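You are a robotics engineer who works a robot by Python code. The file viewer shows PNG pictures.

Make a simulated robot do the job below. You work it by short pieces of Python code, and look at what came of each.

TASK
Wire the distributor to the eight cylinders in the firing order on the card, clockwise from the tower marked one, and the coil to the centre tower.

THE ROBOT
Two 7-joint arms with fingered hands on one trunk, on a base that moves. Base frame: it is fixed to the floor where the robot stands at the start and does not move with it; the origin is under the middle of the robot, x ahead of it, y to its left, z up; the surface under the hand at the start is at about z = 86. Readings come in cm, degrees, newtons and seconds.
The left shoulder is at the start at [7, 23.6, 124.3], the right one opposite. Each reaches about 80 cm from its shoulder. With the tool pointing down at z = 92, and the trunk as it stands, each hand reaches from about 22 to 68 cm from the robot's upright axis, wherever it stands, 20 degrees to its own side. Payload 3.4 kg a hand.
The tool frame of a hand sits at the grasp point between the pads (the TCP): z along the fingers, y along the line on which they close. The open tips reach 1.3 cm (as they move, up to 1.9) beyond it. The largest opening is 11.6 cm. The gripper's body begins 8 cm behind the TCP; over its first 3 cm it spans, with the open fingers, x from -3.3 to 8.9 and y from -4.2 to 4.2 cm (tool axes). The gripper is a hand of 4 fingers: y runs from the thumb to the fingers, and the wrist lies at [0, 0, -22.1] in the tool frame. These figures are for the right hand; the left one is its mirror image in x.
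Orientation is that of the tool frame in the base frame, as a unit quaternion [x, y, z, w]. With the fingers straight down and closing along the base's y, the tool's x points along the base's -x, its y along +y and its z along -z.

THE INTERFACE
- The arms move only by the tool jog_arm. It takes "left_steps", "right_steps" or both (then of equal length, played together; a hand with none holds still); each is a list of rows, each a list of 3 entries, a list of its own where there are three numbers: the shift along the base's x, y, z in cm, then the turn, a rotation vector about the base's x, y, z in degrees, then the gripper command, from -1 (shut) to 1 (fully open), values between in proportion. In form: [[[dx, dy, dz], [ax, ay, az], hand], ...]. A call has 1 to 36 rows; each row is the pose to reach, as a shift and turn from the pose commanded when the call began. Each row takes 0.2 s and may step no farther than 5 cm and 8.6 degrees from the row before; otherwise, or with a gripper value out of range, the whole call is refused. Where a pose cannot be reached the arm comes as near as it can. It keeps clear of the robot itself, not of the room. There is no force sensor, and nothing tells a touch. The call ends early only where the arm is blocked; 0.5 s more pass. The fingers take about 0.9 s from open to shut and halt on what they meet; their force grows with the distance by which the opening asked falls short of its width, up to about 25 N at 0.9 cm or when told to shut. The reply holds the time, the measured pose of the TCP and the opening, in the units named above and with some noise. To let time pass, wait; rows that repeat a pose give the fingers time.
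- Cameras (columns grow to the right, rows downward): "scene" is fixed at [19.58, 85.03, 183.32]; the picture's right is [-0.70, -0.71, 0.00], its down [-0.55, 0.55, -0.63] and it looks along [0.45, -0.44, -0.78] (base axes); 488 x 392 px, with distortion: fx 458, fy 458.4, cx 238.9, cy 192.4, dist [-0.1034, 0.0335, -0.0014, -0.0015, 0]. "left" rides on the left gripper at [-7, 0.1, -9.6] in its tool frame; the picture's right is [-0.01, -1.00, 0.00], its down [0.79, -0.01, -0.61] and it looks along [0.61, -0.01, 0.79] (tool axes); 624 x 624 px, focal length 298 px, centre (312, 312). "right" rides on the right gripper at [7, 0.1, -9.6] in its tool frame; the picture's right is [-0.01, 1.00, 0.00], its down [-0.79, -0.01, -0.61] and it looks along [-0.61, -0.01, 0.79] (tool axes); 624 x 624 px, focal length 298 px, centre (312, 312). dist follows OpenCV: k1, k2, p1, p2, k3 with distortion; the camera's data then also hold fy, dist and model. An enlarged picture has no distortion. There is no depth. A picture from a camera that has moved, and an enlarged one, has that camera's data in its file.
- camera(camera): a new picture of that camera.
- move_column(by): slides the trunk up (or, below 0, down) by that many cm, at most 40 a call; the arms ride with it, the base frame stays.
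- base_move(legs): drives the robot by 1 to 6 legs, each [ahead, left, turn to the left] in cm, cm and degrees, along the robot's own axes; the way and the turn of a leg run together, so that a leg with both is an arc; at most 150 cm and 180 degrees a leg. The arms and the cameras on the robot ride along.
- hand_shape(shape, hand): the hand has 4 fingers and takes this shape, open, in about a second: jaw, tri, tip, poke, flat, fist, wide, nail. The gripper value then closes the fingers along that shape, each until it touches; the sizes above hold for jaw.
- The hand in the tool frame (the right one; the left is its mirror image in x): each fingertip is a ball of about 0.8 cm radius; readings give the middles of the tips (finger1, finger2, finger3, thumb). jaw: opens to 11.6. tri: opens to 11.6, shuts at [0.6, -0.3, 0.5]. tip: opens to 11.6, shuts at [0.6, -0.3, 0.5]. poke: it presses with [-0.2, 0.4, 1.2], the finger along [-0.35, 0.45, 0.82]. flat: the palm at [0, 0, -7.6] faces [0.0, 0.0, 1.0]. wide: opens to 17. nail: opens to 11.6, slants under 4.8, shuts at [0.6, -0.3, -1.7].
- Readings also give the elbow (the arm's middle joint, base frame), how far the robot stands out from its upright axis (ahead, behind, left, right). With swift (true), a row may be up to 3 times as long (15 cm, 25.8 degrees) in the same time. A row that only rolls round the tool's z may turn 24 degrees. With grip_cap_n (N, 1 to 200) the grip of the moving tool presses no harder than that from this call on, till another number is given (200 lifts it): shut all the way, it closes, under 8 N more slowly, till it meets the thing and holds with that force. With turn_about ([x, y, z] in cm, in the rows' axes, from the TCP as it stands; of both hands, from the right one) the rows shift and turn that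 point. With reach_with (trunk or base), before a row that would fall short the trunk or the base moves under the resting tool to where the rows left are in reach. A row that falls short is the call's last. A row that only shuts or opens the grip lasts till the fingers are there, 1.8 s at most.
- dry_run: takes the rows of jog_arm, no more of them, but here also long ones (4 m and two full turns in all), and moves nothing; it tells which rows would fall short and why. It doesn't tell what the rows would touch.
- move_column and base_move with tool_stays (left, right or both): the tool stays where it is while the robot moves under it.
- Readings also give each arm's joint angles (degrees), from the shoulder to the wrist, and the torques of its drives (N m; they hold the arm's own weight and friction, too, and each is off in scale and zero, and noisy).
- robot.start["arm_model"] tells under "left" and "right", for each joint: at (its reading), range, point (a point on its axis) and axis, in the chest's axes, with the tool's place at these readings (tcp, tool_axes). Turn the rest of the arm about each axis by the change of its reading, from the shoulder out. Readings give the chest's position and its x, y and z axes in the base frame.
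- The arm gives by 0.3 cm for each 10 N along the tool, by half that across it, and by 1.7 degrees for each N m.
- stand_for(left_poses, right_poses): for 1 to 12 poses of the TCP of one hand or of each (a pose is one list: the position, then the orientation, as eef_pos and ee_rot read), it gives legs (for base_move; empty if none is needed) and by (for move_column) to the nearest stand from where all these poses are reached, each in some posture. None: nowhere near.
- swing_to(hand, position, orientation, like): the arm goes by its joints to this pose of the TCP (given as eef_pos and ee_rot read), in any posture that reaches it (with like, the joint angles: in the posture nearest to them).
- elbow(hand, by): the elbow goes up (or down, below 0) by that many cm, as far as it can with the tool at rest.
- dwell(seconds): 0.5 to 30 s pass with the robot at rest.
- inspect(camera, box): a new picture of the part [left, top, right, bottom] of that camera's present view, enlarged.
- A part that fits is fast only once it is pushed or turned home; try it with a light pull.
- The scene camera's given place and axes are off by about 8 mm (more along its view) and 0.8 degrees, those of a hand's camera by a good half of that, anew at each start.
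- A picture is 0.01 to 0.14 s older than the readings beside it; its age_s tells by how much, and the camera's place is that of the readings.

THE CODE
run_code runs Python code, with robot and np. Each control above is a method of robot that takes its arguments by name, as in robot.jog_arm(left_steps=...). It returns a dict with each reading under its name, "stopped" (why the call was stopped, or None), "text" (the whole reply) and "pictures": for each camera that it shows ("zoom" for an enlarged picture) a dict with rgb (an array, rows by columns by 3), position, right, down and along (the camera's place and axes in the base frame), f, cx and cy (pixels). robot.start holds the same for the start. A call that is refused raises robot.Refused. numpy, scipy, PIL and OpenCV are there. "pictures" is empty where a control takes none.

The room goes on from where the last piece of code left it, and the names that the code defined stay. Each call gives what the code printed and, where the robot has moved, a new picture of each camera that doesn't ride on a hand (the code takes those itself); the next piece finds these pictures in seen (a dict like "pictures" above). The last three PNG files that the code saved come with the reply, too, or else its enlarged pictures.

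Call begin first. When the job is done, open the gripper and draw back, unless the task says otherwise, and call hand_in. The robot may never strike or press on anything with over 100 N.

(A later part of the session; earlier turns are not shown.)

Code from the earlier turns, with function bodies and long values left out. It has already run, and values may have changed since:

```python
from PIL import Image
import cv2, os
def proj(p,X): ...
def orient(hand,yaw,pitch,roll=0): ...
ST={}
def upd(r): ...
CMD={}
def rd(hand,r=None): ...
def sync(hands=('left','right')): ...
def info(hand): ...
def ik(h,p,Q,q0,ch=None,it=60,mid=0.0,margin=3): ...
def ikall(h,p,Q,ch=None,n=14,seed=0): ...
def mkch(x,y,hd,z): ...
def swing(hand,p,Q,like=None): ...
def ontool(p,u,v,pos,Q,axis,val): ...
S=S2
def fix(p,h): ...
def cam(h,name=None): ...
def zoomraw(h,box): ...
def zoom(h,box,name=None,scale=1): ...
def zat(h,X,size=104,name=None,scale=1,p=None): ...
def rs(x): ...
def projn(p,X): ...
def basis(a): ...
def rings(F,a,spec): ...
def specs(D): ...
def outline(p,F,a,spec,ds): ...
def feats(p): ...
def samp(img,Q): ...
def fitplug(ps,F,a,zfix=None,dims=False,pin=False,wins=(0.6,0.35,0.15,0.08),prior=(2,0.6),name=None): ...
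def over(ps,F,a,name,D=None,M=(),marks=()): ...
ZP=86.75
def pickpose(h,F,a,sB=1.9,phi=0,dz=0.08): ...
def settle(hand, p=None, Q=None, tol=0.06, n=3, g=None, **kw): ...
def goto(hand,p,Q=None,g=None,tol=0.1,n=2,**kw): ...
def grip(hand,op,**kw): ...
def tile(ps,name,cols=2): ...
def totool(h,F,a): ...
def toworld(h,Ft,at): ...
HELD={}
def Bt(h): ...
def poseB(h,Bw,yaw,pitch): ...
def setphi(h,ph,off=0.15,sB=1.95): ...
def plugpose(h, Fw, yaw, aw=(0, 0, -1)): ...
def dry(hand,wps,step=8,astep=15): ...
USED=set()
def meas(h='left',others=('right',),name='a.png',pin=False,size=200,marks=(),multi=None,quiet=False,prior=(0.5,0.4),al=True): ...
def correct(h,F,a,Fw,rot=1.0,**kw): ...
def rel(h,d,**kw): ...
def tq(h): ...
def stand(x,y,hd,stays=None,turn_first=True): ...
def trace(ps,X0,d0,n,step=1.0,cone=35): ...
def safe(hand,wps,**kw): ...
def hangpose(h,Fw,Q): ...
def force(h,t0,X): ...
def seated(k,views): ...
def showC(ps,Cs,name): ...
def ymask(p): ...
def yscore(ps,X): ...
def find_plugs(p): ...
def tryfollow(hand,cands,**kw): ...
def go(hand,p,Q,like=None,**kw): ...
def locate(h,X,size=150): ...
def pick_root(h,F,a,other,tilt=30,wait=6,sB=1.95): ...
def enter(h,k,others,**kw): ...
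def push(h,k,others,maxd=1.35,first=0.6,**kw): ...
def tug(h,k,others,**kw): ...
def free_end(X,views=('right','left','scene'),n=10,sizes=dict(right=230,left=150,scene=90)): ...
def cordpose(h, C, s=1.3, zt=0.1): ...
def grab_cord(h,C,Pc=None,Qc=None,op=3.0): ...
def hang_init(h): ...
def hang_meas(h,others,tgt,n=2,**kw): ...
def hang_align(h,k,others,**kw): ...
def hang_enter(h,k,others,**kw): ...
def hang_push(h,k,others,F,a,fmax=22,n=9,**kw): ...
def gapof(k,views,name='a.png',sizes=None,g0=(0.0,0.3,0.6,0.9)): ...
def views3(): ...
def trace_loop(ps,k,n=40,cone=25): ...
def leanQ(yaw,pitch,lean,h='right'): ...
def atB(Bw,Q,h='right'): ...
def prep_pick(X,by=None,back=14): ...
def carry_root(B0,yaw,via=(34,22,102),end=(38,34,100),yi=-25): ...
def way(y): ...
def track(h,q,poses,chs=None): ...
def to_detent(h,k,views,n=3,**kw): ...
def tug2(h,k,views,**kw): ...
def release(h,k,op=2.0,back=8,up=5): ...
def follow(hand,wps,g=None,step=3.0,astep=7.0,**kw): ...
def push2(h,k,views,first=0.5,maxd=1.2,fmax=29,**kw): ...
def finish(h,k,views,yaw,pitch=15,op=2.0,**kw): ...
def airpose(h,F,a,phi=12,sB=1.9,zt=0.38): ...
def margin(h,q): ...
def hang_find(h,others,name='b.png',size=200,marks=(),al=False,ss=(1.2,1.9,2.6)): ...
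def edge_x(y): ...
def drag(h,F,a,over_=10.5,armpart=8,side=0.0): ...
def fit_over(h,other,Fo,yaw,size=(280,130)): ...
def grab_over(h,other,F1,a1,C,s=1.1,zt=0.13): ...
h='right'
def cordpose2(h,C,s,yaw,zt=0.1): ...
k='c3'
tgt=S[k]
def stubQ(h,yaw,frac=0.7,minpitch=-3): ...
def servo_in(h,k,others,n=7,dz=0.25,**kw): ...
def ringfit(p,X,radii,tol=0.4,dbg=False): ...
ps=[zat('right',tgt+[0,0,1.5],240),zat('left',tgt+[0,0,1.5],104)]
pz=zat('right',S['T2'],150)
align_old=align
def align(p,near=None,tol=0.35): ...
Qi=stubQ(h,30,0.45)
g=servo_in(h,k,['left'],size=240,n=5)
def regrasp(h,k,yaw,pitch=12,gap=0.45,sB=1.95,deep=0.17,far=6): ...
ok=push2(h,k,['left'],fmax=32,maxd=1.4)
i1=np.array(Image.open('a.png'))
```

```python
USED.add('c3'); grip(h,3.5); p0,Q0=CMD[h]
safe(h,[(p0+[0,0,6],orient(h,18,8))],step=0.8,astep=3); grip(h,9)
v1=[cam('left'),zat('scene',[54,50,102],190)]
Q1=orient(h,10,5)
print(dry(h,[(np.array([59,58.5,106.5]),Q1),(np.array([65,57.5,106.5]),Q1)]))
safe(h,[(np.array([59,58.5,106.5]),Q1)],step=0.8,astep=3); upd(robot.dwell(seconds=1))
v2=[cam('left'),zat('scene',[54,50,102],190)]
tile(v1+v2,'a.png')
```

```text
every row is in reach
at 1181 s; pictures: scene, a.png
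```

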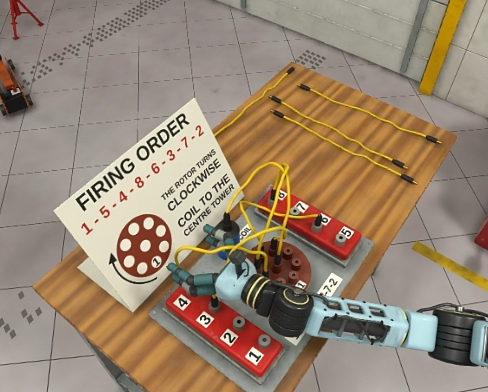

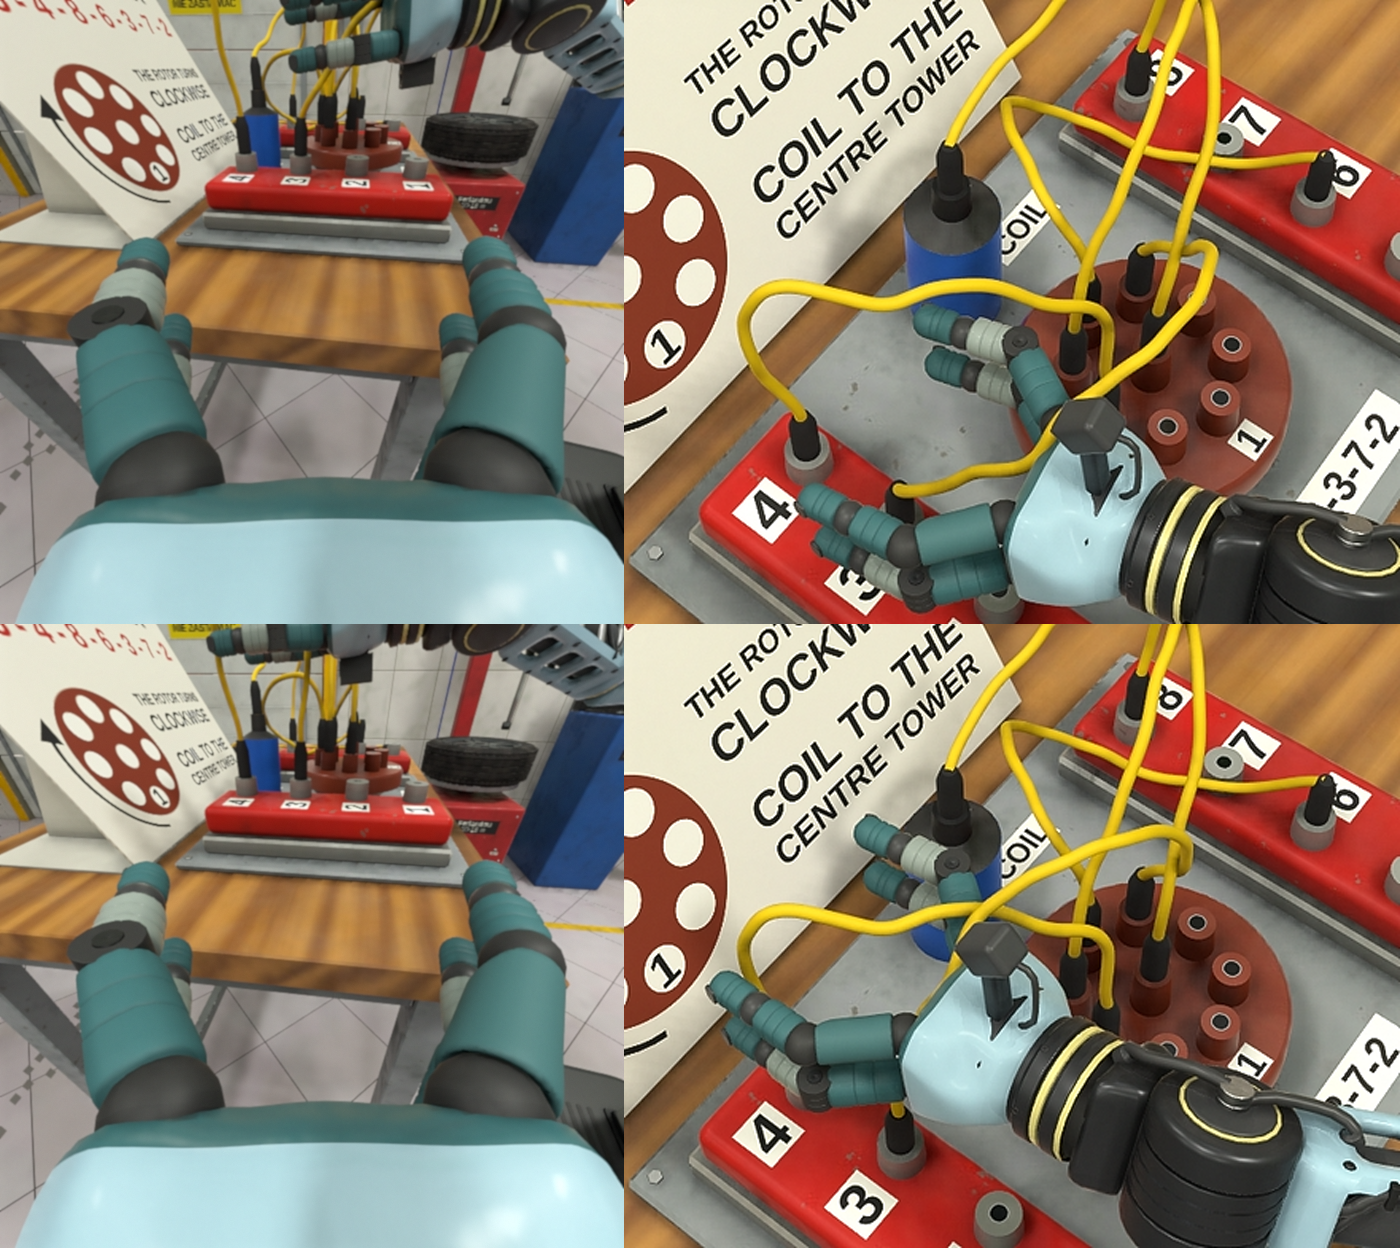

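```python
safe(h,[(np.array([65.5,57.5,107]),Q1)],step=0.7,astep=3); upd(robot.dwell(seconds=1.5))
v1=[cam('left'),zat('scene',[54,50,102],190)]
grip(h,11.6)
safe(h,[(np.array([58,56.5,106.5]),Q1)],step=0.6,astep=3); upd(robot.dwell(seconds=1.5))
v2=[cam('left'),zat('scene',[54,50,102],190)]
tile(v1+v2,'a.png')
```

```text
at 1190 s; pictures: scene, a.png
```

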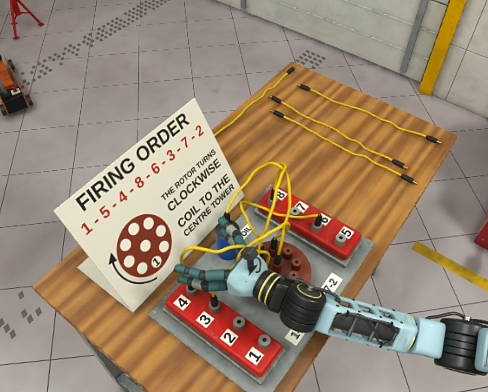

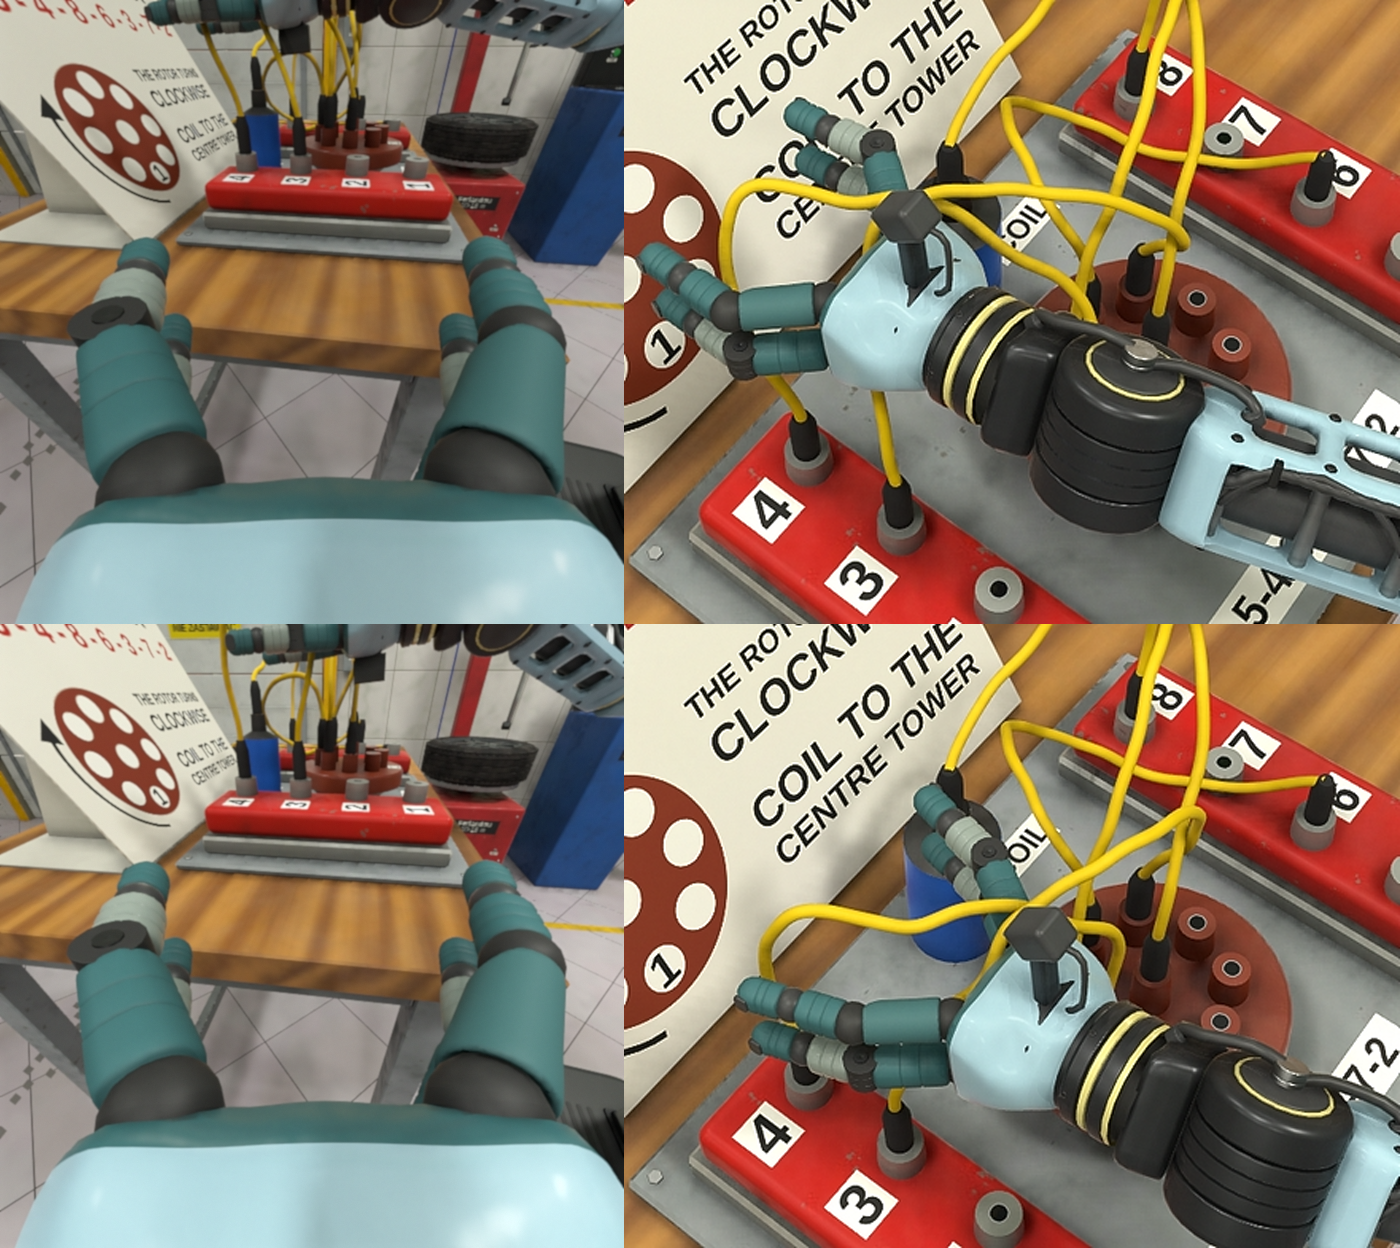

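```python
safe(h,[(np.array([54,59,106.]),orient(h,8,8)),(np.array([47,58,104.]),orient(h,10,18))],step=0.7,astep=3); upd(robot.dwell(seconds=1))
v1=[cam('left'),zat('scene',[48,50,100],190)]
print(dry(h,[(np.array([41,56,100.5]),orient(h,14,28)),(np.array([33,54,99.]),orient(h,18,30))]))
safe(h,[(np.array([41,56,100.5]),orient(h,14,28))],step=0.7,astep=3); upd(robot.dwell(seconds=1))
v2=[cam('left'),zat('scene',[48,50,100],190)]
tile(v1+v2,'a.png')
```

```text
every row is in reach
at 1199 s; pictures: scene, a.png
```

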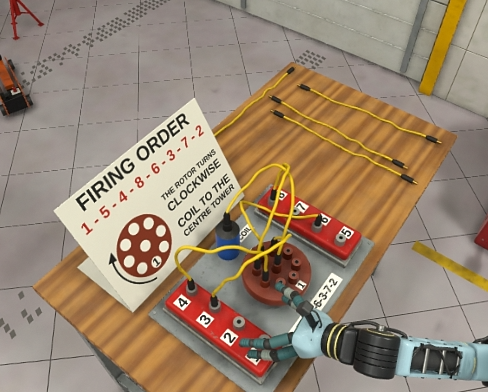

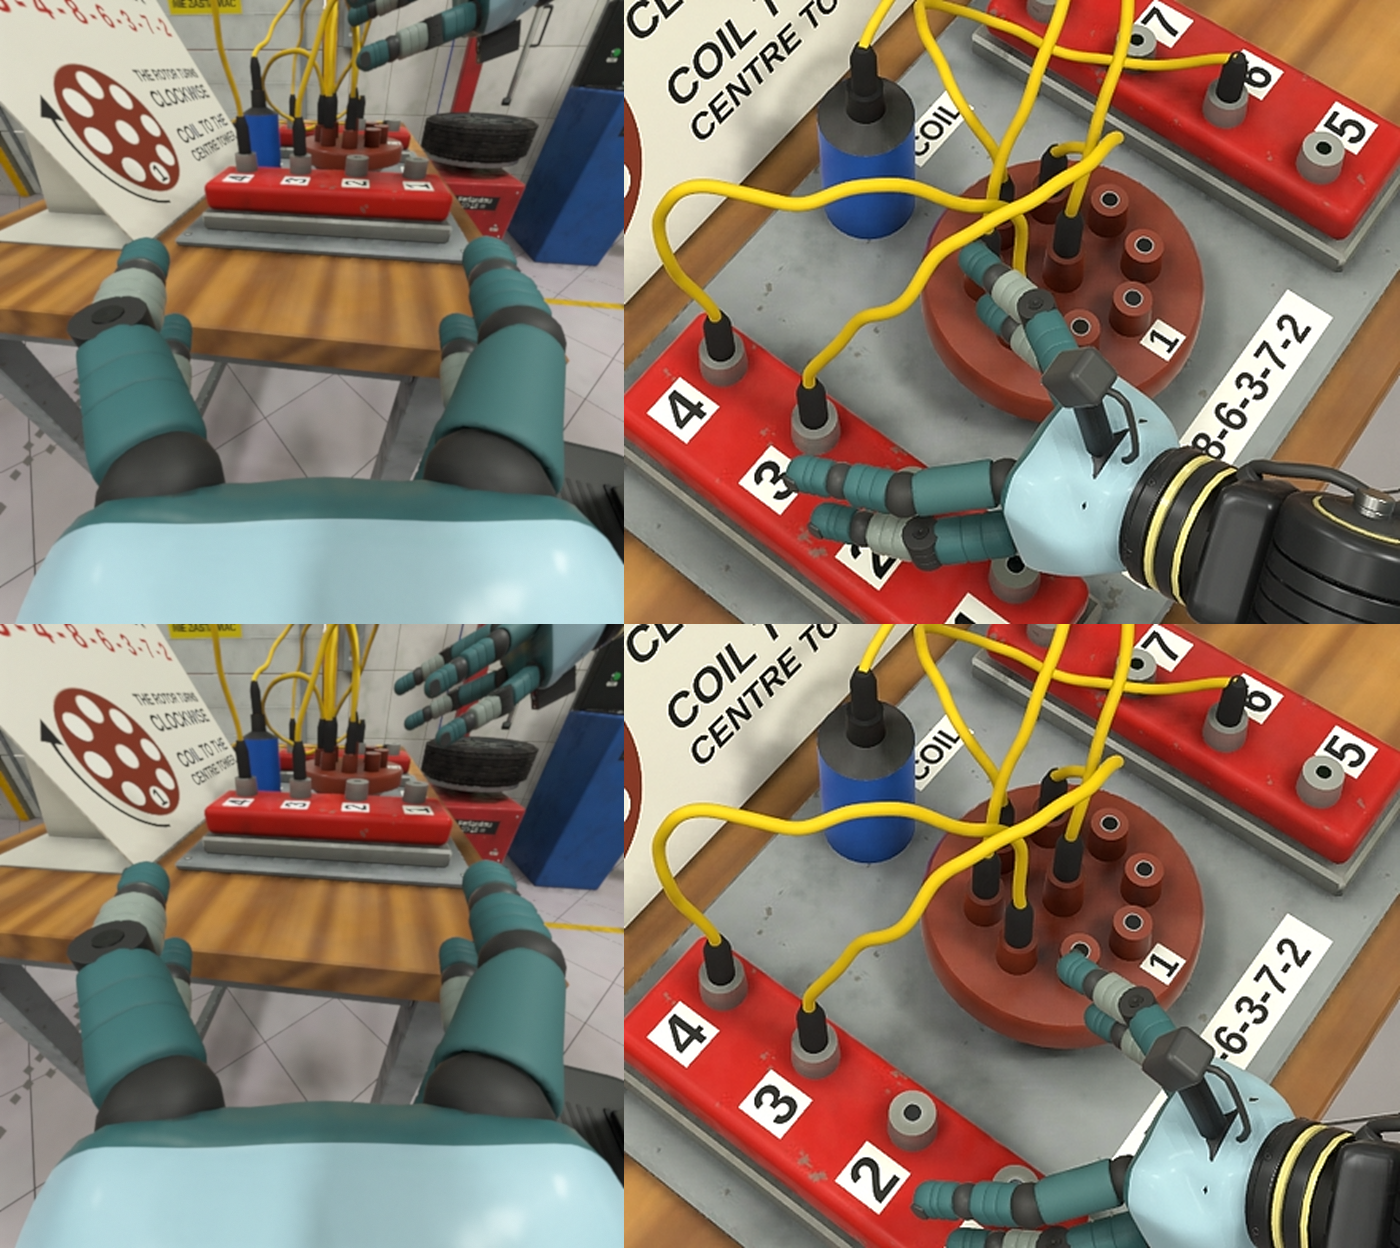

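```python
safe(h,[(np.array([33,52,101.]),orient(h,14,20)),(np.array([30,48,104.]),orient(h,5,8))],step=1.5,astep=4)
ST['outer']=True; print('c3',gapof('c3',['left'],name='t.png')); i1=np.array(Image.open('t.png'))
safe('left',[(np.array([43,84,106.]),orient('left',-76,5))],step=2.5)
pr,pl,psc=cam('right'),cam('left'),zat('scene',[52,44,104],190)
L6=trace([pr,pl,psc],S['T6']+[0,0,3.5],[-0.4,-0.4,0.8],39,cone=25); print(L6[::2].round(1).tolist())
showC([pr,pl,psc],[L6],'a.png')
```

```text
c3 (np.float64(0.06882592271483645), [('b', 128, 138)])
[[53.4, 40.7, 98.3], [52.5, 41.2, 99.9], [51.2, 40.7, 101.4], [50.2, 41.3, 102.8], [49.3, 41.9, 104.5], [48.6, 42.4, 106.3], [47.9, 43.2, 108.0], [47.3, 44.3, 109.6], [46.9, 45.8, 110.8], [46.6, 47.6, 111.6], [46.7, 49.6, 111.9], [47.2, 51.5, 111.8], [47.7, 53.3, 111.3], [48.4, 54.9, 110.3], [48.5, 56.2, 108.8], [49.3, 57.4, 107.3], [50.3, 58.0, 105.8], [51.0, 58.4, 104.0], [51.6, 58.8, 102.1], [52.2, 59.3, 100.3]]
at 1204 s; pictures: scene, t.png, a.png
```

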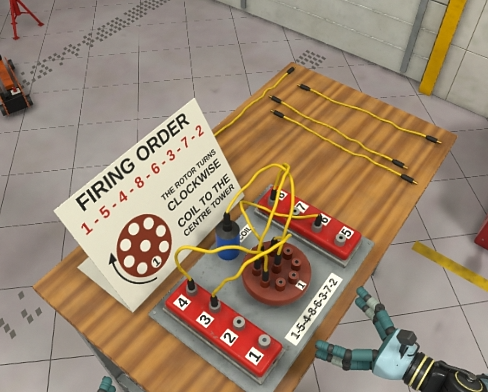

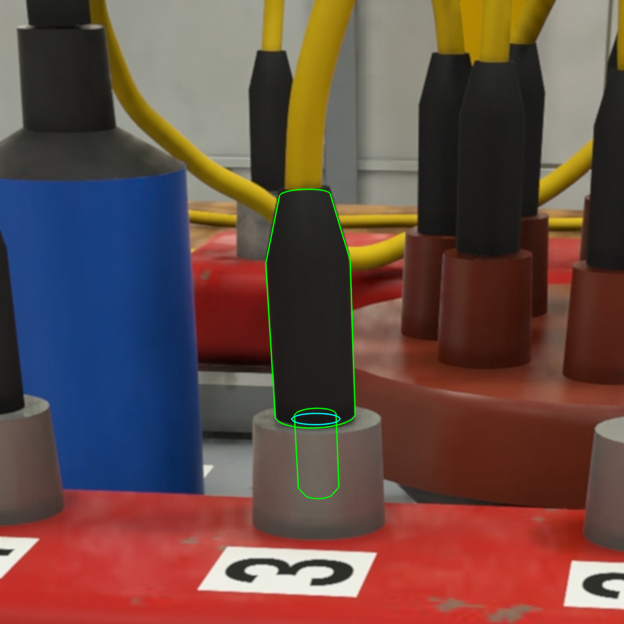

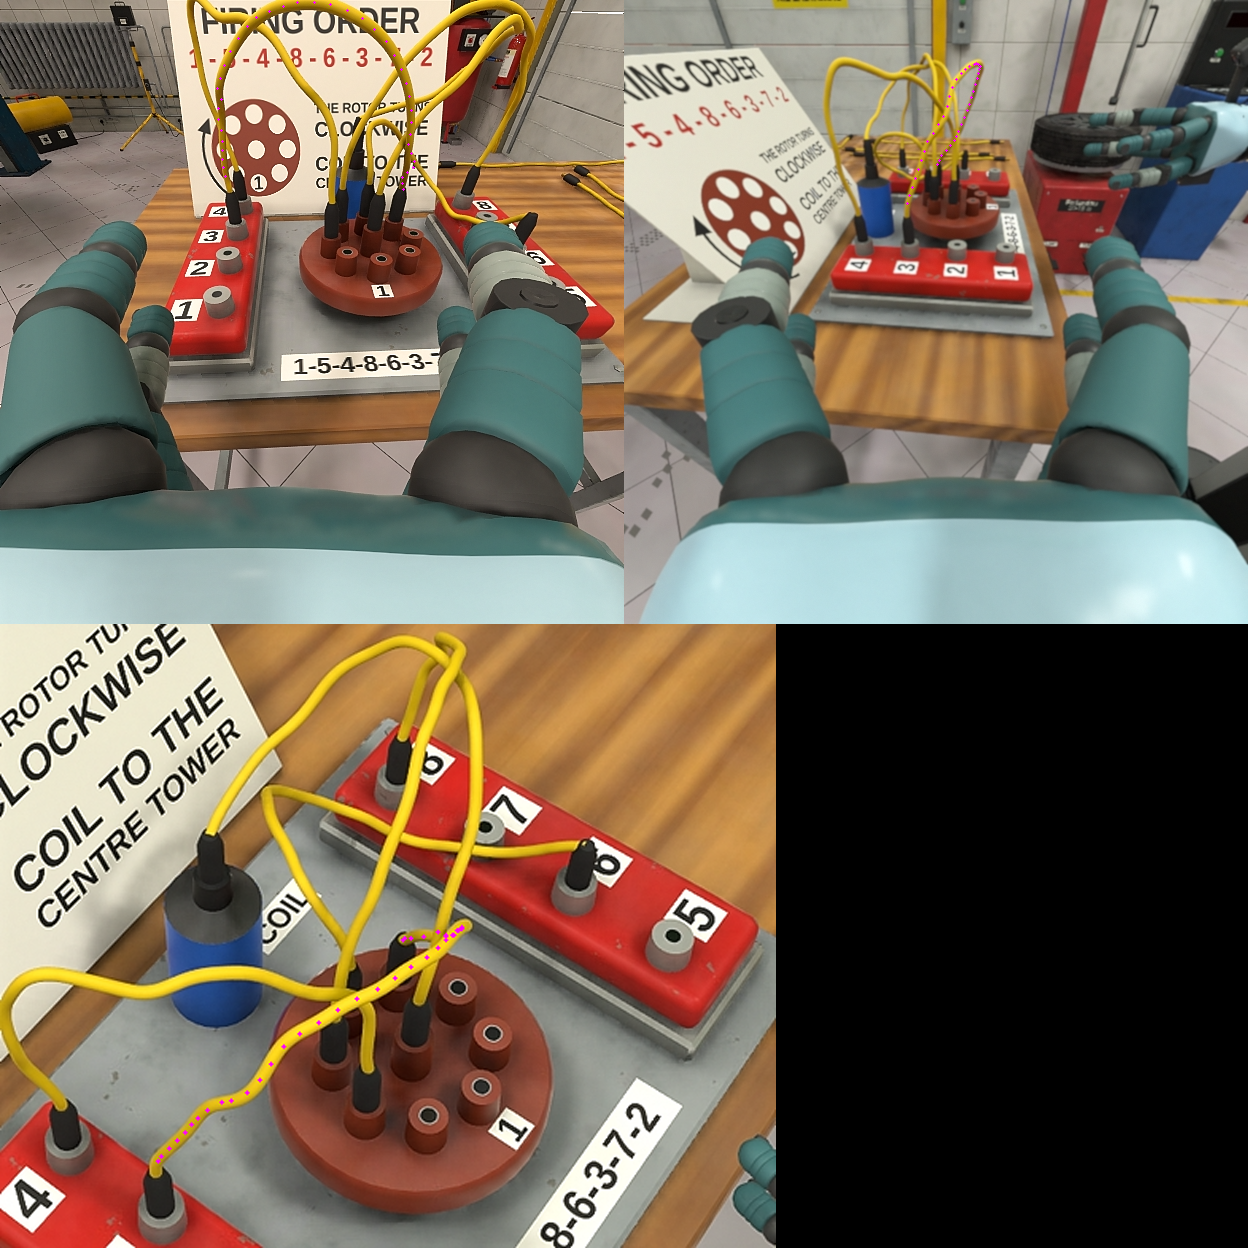

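```python
h='right'; ST['k']=None; ST['outer']=False
safe('left',[(np.array([32,78,106.]),orient('left',-80,15))],step=2.5)
grip('right',2.4)
b=ST['r']['robot x, y, heading']; stand(-24,b[1],0,turn_first=False); stand(-24,6,0)
def prep_right(X):
    b=ST['r']['robot x, y, heading']; o=np.array([b[0]+24,b[1]-10,0])
    go('left',o+[18,28,106],orient('left',-85,18)); grip('left',11.6)
    safe('right',[(o+[26,3,102.],orient('right',15,30)),(o+[29,-2,98.],orient('right',8,72))],step=2.5)
    upd(robot.elbow(hand='right',by=7)); sync()
    safe('right',[(o+[30,-2,98.],orient('right',8,82))],step=2.5)
    stand(X[0]-53,X[1]+12,0); info('right')
    F,a,p=locate('right',np.array(X),200); over([p],F,a,'b.png'); return F,a
F1,a1=prep_right([43.5,-6.3,ZP])
```

```text
base [-23.41, 59.37, 0.3] L [21.2, 77.97, 106.02] R [19.47, 48.16, 103.84]
base [-24.14, 6.97, 0.2] L [20.86, 25.13, 106.22] R [18.93, -4.77, 103.82]
base [-9.18, 5.45, 0.1] L [32.22, 23.78, 105.94] R [44.2, -6.34, 98.1]
right [44.2, -6.34, 98.1] [0.995, 0.07, 0.069, -0.005] open 2.37 J [55.8, 24.0, -50.8, 89.3, 51.4, -103.6, 128.9] elb [19.92, -27.03, 111.44] base [-9.18, 5.45, 0.1] chest [-9.2, 5.73, 124.46]
plug [43.84 -6.76 86.75] head -171.9 1.0
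at 1222 s; pictures: scene, b.png
```

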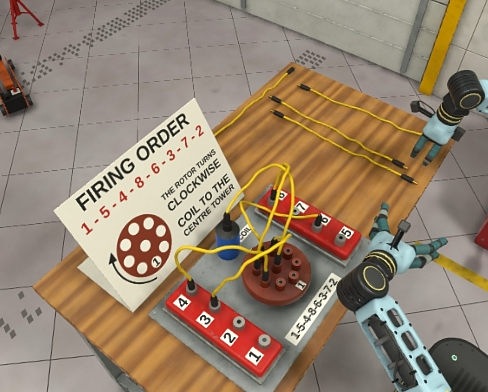

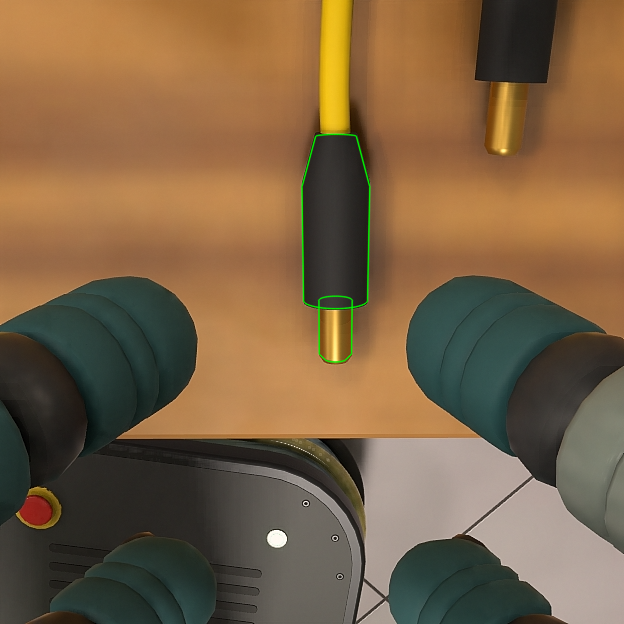

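```python
Fo,yaw=drag(h,F1,a1,side=3)
rel(h,[0,0,-1.0],step=0.4); grip(h,3.0); upd(robot.dwell(seconds=1))
safe(h,[(Fo+[3.5,0.4,1.5],orient(h,yaw,65)),(Fo+[2.5,0.3,1.0],orient(h,yaw,50))],step=1,astep=5); info(h)
F1,a1,C,ps=fit_over(h,'left',Fo,yaw); print(C.round(2))
```

```text
refit [43.69 -6.68 86.75] [-0.99 -0.14  0.  ] [('b', 111, 121)]
at [-0.03 -0.09  0.04] [-0.36  0.25 -6.46]
[[1.88, 0.93, 0.46], [-1.91, 1.18, 0.39], [-1.88, -1.04, 0.42], [1.79, -0.86, 0.46]]
[[1.88, 0.93, 0.46], [-1.91, 1.18, 0.39], [-1.88, -1.04, 0.42], [1.79, -0.86, 0.46]]
base [-16.18, 4.6, -0.1] L [25.71, 22.88, 105.9] R [32.61, -5.33, 87.69]
[[1.88, 0.93, 0.46], [-1.91, 1.18, 0.39], [-1.88, -1.04, 0.42], [1.79, -0.86, 0.46]] dragged 14.507620682774892 of 14.443138415356916
right [31.23, -5.51, 87.79] [0.937, 0.067, 0.343, -0.024] open 3.0 J [26.5, 39.5, -62.1, 118.5, 7.0, -72.6, 150.9] elb [2.18, -34.37, 104.53] base [-16.18, 4.6, -0.1] chest [-15.81, 4.78, 124.39]
plug [30.95 -5.26 79.82] [-0.77 -0.1  -0.63] [('b', 109, 121), ('b', 112, 120)]
[[33.64 -4.9  82.03]
 [34.41 -4.8  82.66]
 [35.19 -4.69 83.28]
 [35.94 -4.6  83.93]
 [36.7  -4.5  84.58]
 [37.48 -4.42 85.19]
 [38.32 -4.33 85.74]
 [39.14 -4.17 86.28]
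 [39.98 -3.96 86.77]]
at 1238 s; pictures: scene, t.png, a.png
```

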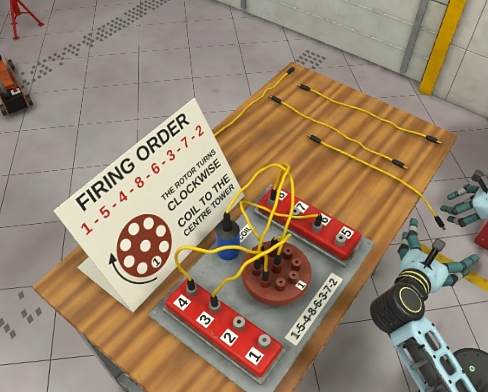

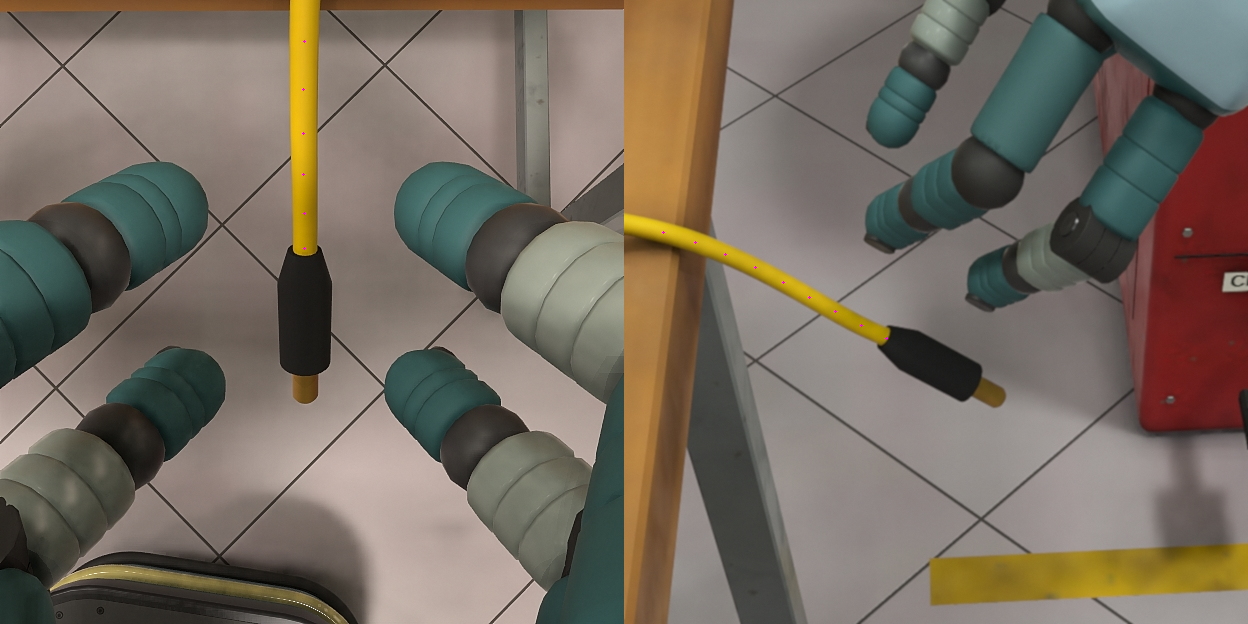

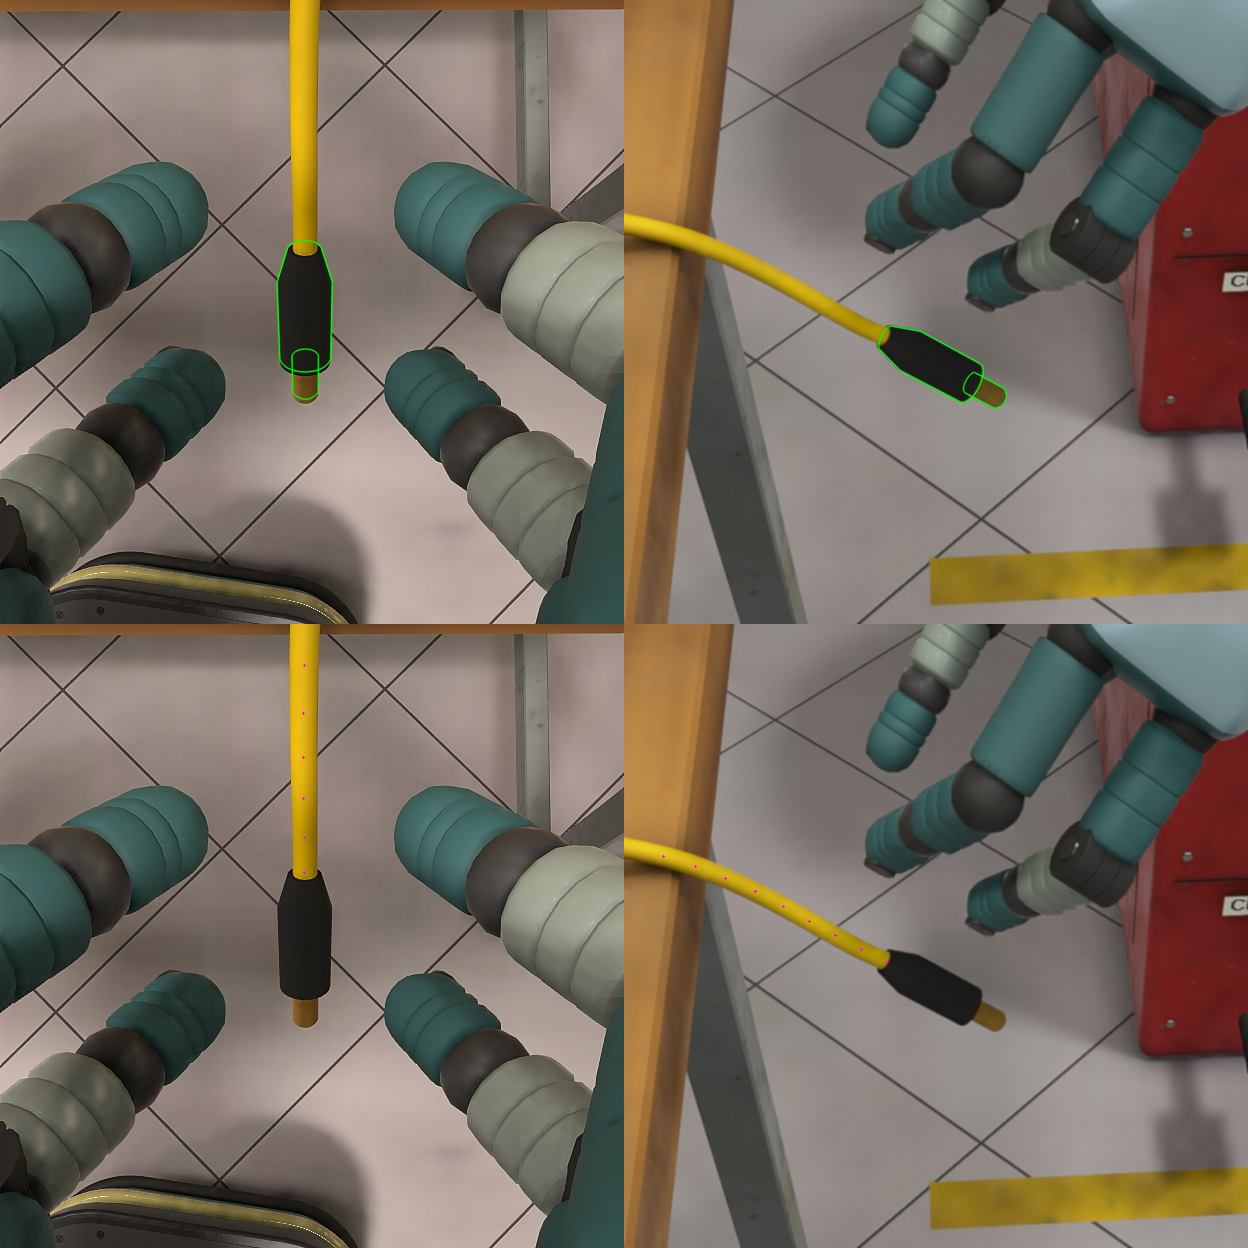

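```python
grab_over(h,'left',F1,a1,C)
safe(h,[(np.array([35,-3,97.]),orient(h,10,35))],step=1.5,astep=4)
go('left',[32,44,106],orient('left',-20,10))
safe(h,[(np.array([35,6,105.]),orient(h,25,12)),(np.array([38,18,106.5]),orient(h,45,2))],step=1.5,astep=4)
stand(-7,12,8,stays='both')
print(tryfollow('left',[[(np.array([x,42,100.]),orient('left',-14,3))] for x in (32,33.5,35)],step=2))
k='T7'; tgt=S[k]; yi=46; ST['k']=k
safe(h,[plugpose(h,[43.5,28.5,99.5],yi)],step=1.0,astep=4)
meas(h,['left'],al=False,name='b.png',size=260)
tile([cam('right'),cam('left'),zat('scene',[52,32,102],170)],'a.png')
```

```text
cord yaw 7 pitch 51
err in tool [0.   0.04 0.13]
[[1.85, 1.03, 0.6], [-1.91, 0.99, 0.62], [-1.88, -0.91, 0.5], [1.81, -0.83, 0.6]]
[[1.84, 0.89, 0.45], [-1.89, 0.9, 0.53], [-1.92, -0.86, 0.61], [1.79, -0.66, 0.56]]
F [31.2  -5.76 82.59] a [-0.73 -0.24 -0.64] tool [-6.45  0.58  0.41] phi 1.7 side 7.8 [('b', 74, 111), ('b', 69, 119)] [None, None]
base [-6.86, 12.2, 8.4] L [32.05, 44.11, 105.97] R [37.79, 18.07, 106.51]
True
F [43.76 28.57 99.54] a [-0.02 -0.02 -1.  ] tool [-6.47  0.58  0.28] phi -0.2 side 7.8 [('b', 68, 111), ('b', 134, 139)] [None, None]
at 1263 s; pictures: scene, b.png, a.png
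```

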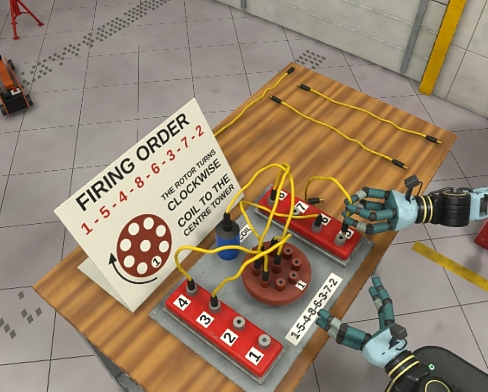

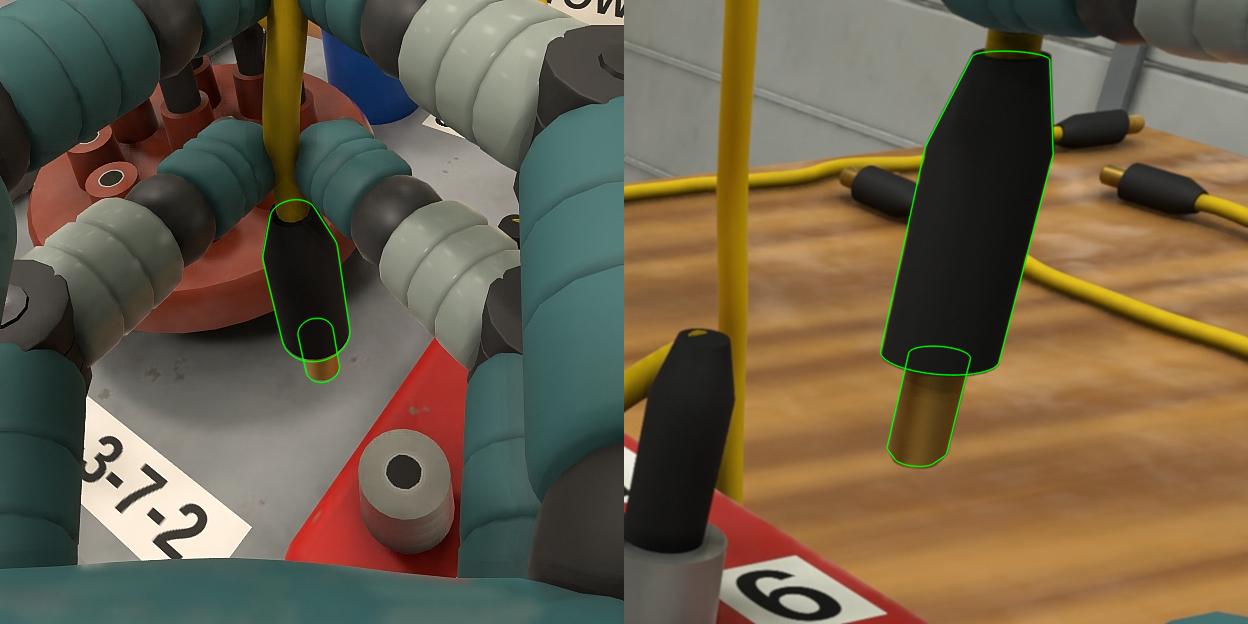

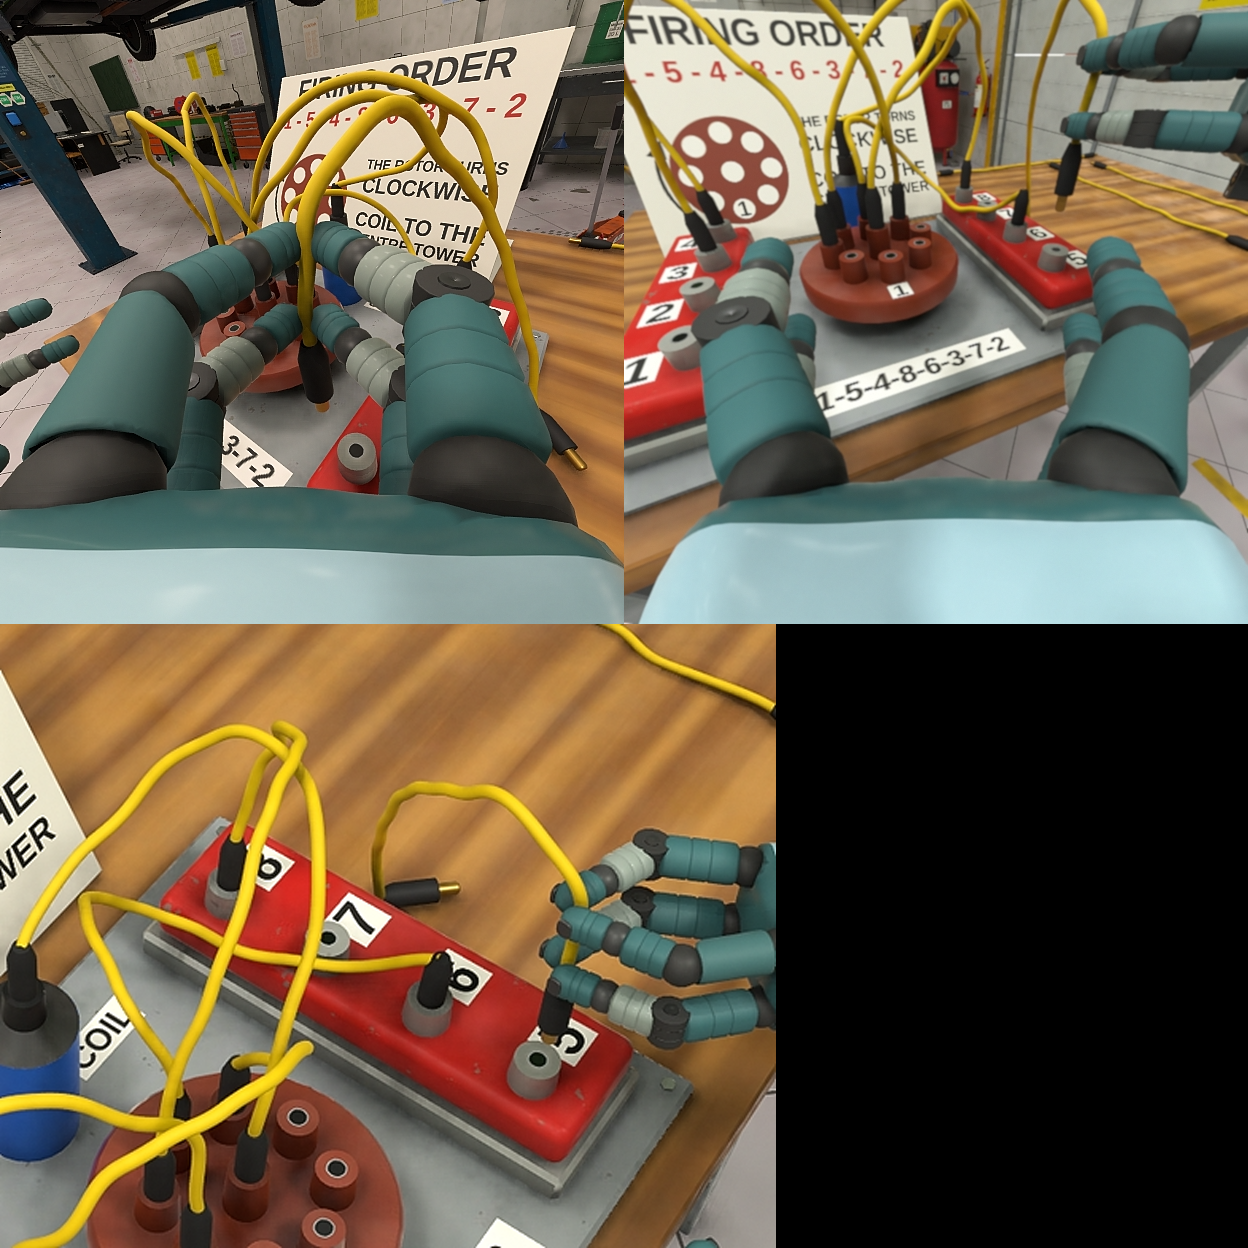

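```python
safe(h,[plugpose(h,[48,34,97.6],yi),plugpose(h,tgt+[0,0,2.4],yi)],step=0.8,astep=3); info(h)
meas(h,['left'],marks=[tgt],size=240,name='b.png'); print(ST['r'][h+'_fingertips'])
for p in ST['ps']: print([ (r,round(ringfit(p,tgt,[r],0.15)[1],2)) for r in (0.44,0.9,0.95,1.0,1.05,1.1)],(ringfit(p,tgt,[0.44],0.3)[0]/ringfit(p,tgt,[0.44],0.3)[2]).round(2))
tile([cam('right'),cam('left'),zat('scene',[54,32,102],150)],'a.png')
```

```text
right [50.81, 38.82, 103.65] [0.668, 0.231, 0.63, -0.322] open 0.02 J [28.8, -9.7, -44.8, 70.9, -32.6, -11.1, 143.7] elb [16.93, -1.76, 102.34] base [-6.86, 12.19, 8.4] chest [-6.61, 12.38, 124.56]
F [50.84 39.3  97.07] a [-0.01  0.01 -1.  ] tool [-6.56  0.61  0.36] phi -0.1 side 7.0 [('b', 65, 112), ('b', 108, 131)] [(1, [0.03, -0.1]), (2, [-0.01, -0.11])]
[[1.84, 0.89, 0.45], [-1.89, 0.9, 0.53], [-1.92, -0.86, 0.61], [1.81, -0.73, 0.61]]
[(0.44, np.float64(7.75)), (0.9, np.float64(3.54)), (0.95, np.float64(3.75)), (1.0, np.float64(3.94)), (1.05, np.float64(4.29)), (1.1, np.float64(3.65))] [-0.02 -0.02]
[(0.44, np.float64(7.72)), (0.9, np.float64(3.94)), (0.95, np.float64(4.3)), (1.0, np.float64(5.78)), (1.05, np.float64(6.49)), (1.1, np.float64(5.8))] [-0.02  0.  ]
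at 1267 s; pictures: scene, b.png, a.png
```

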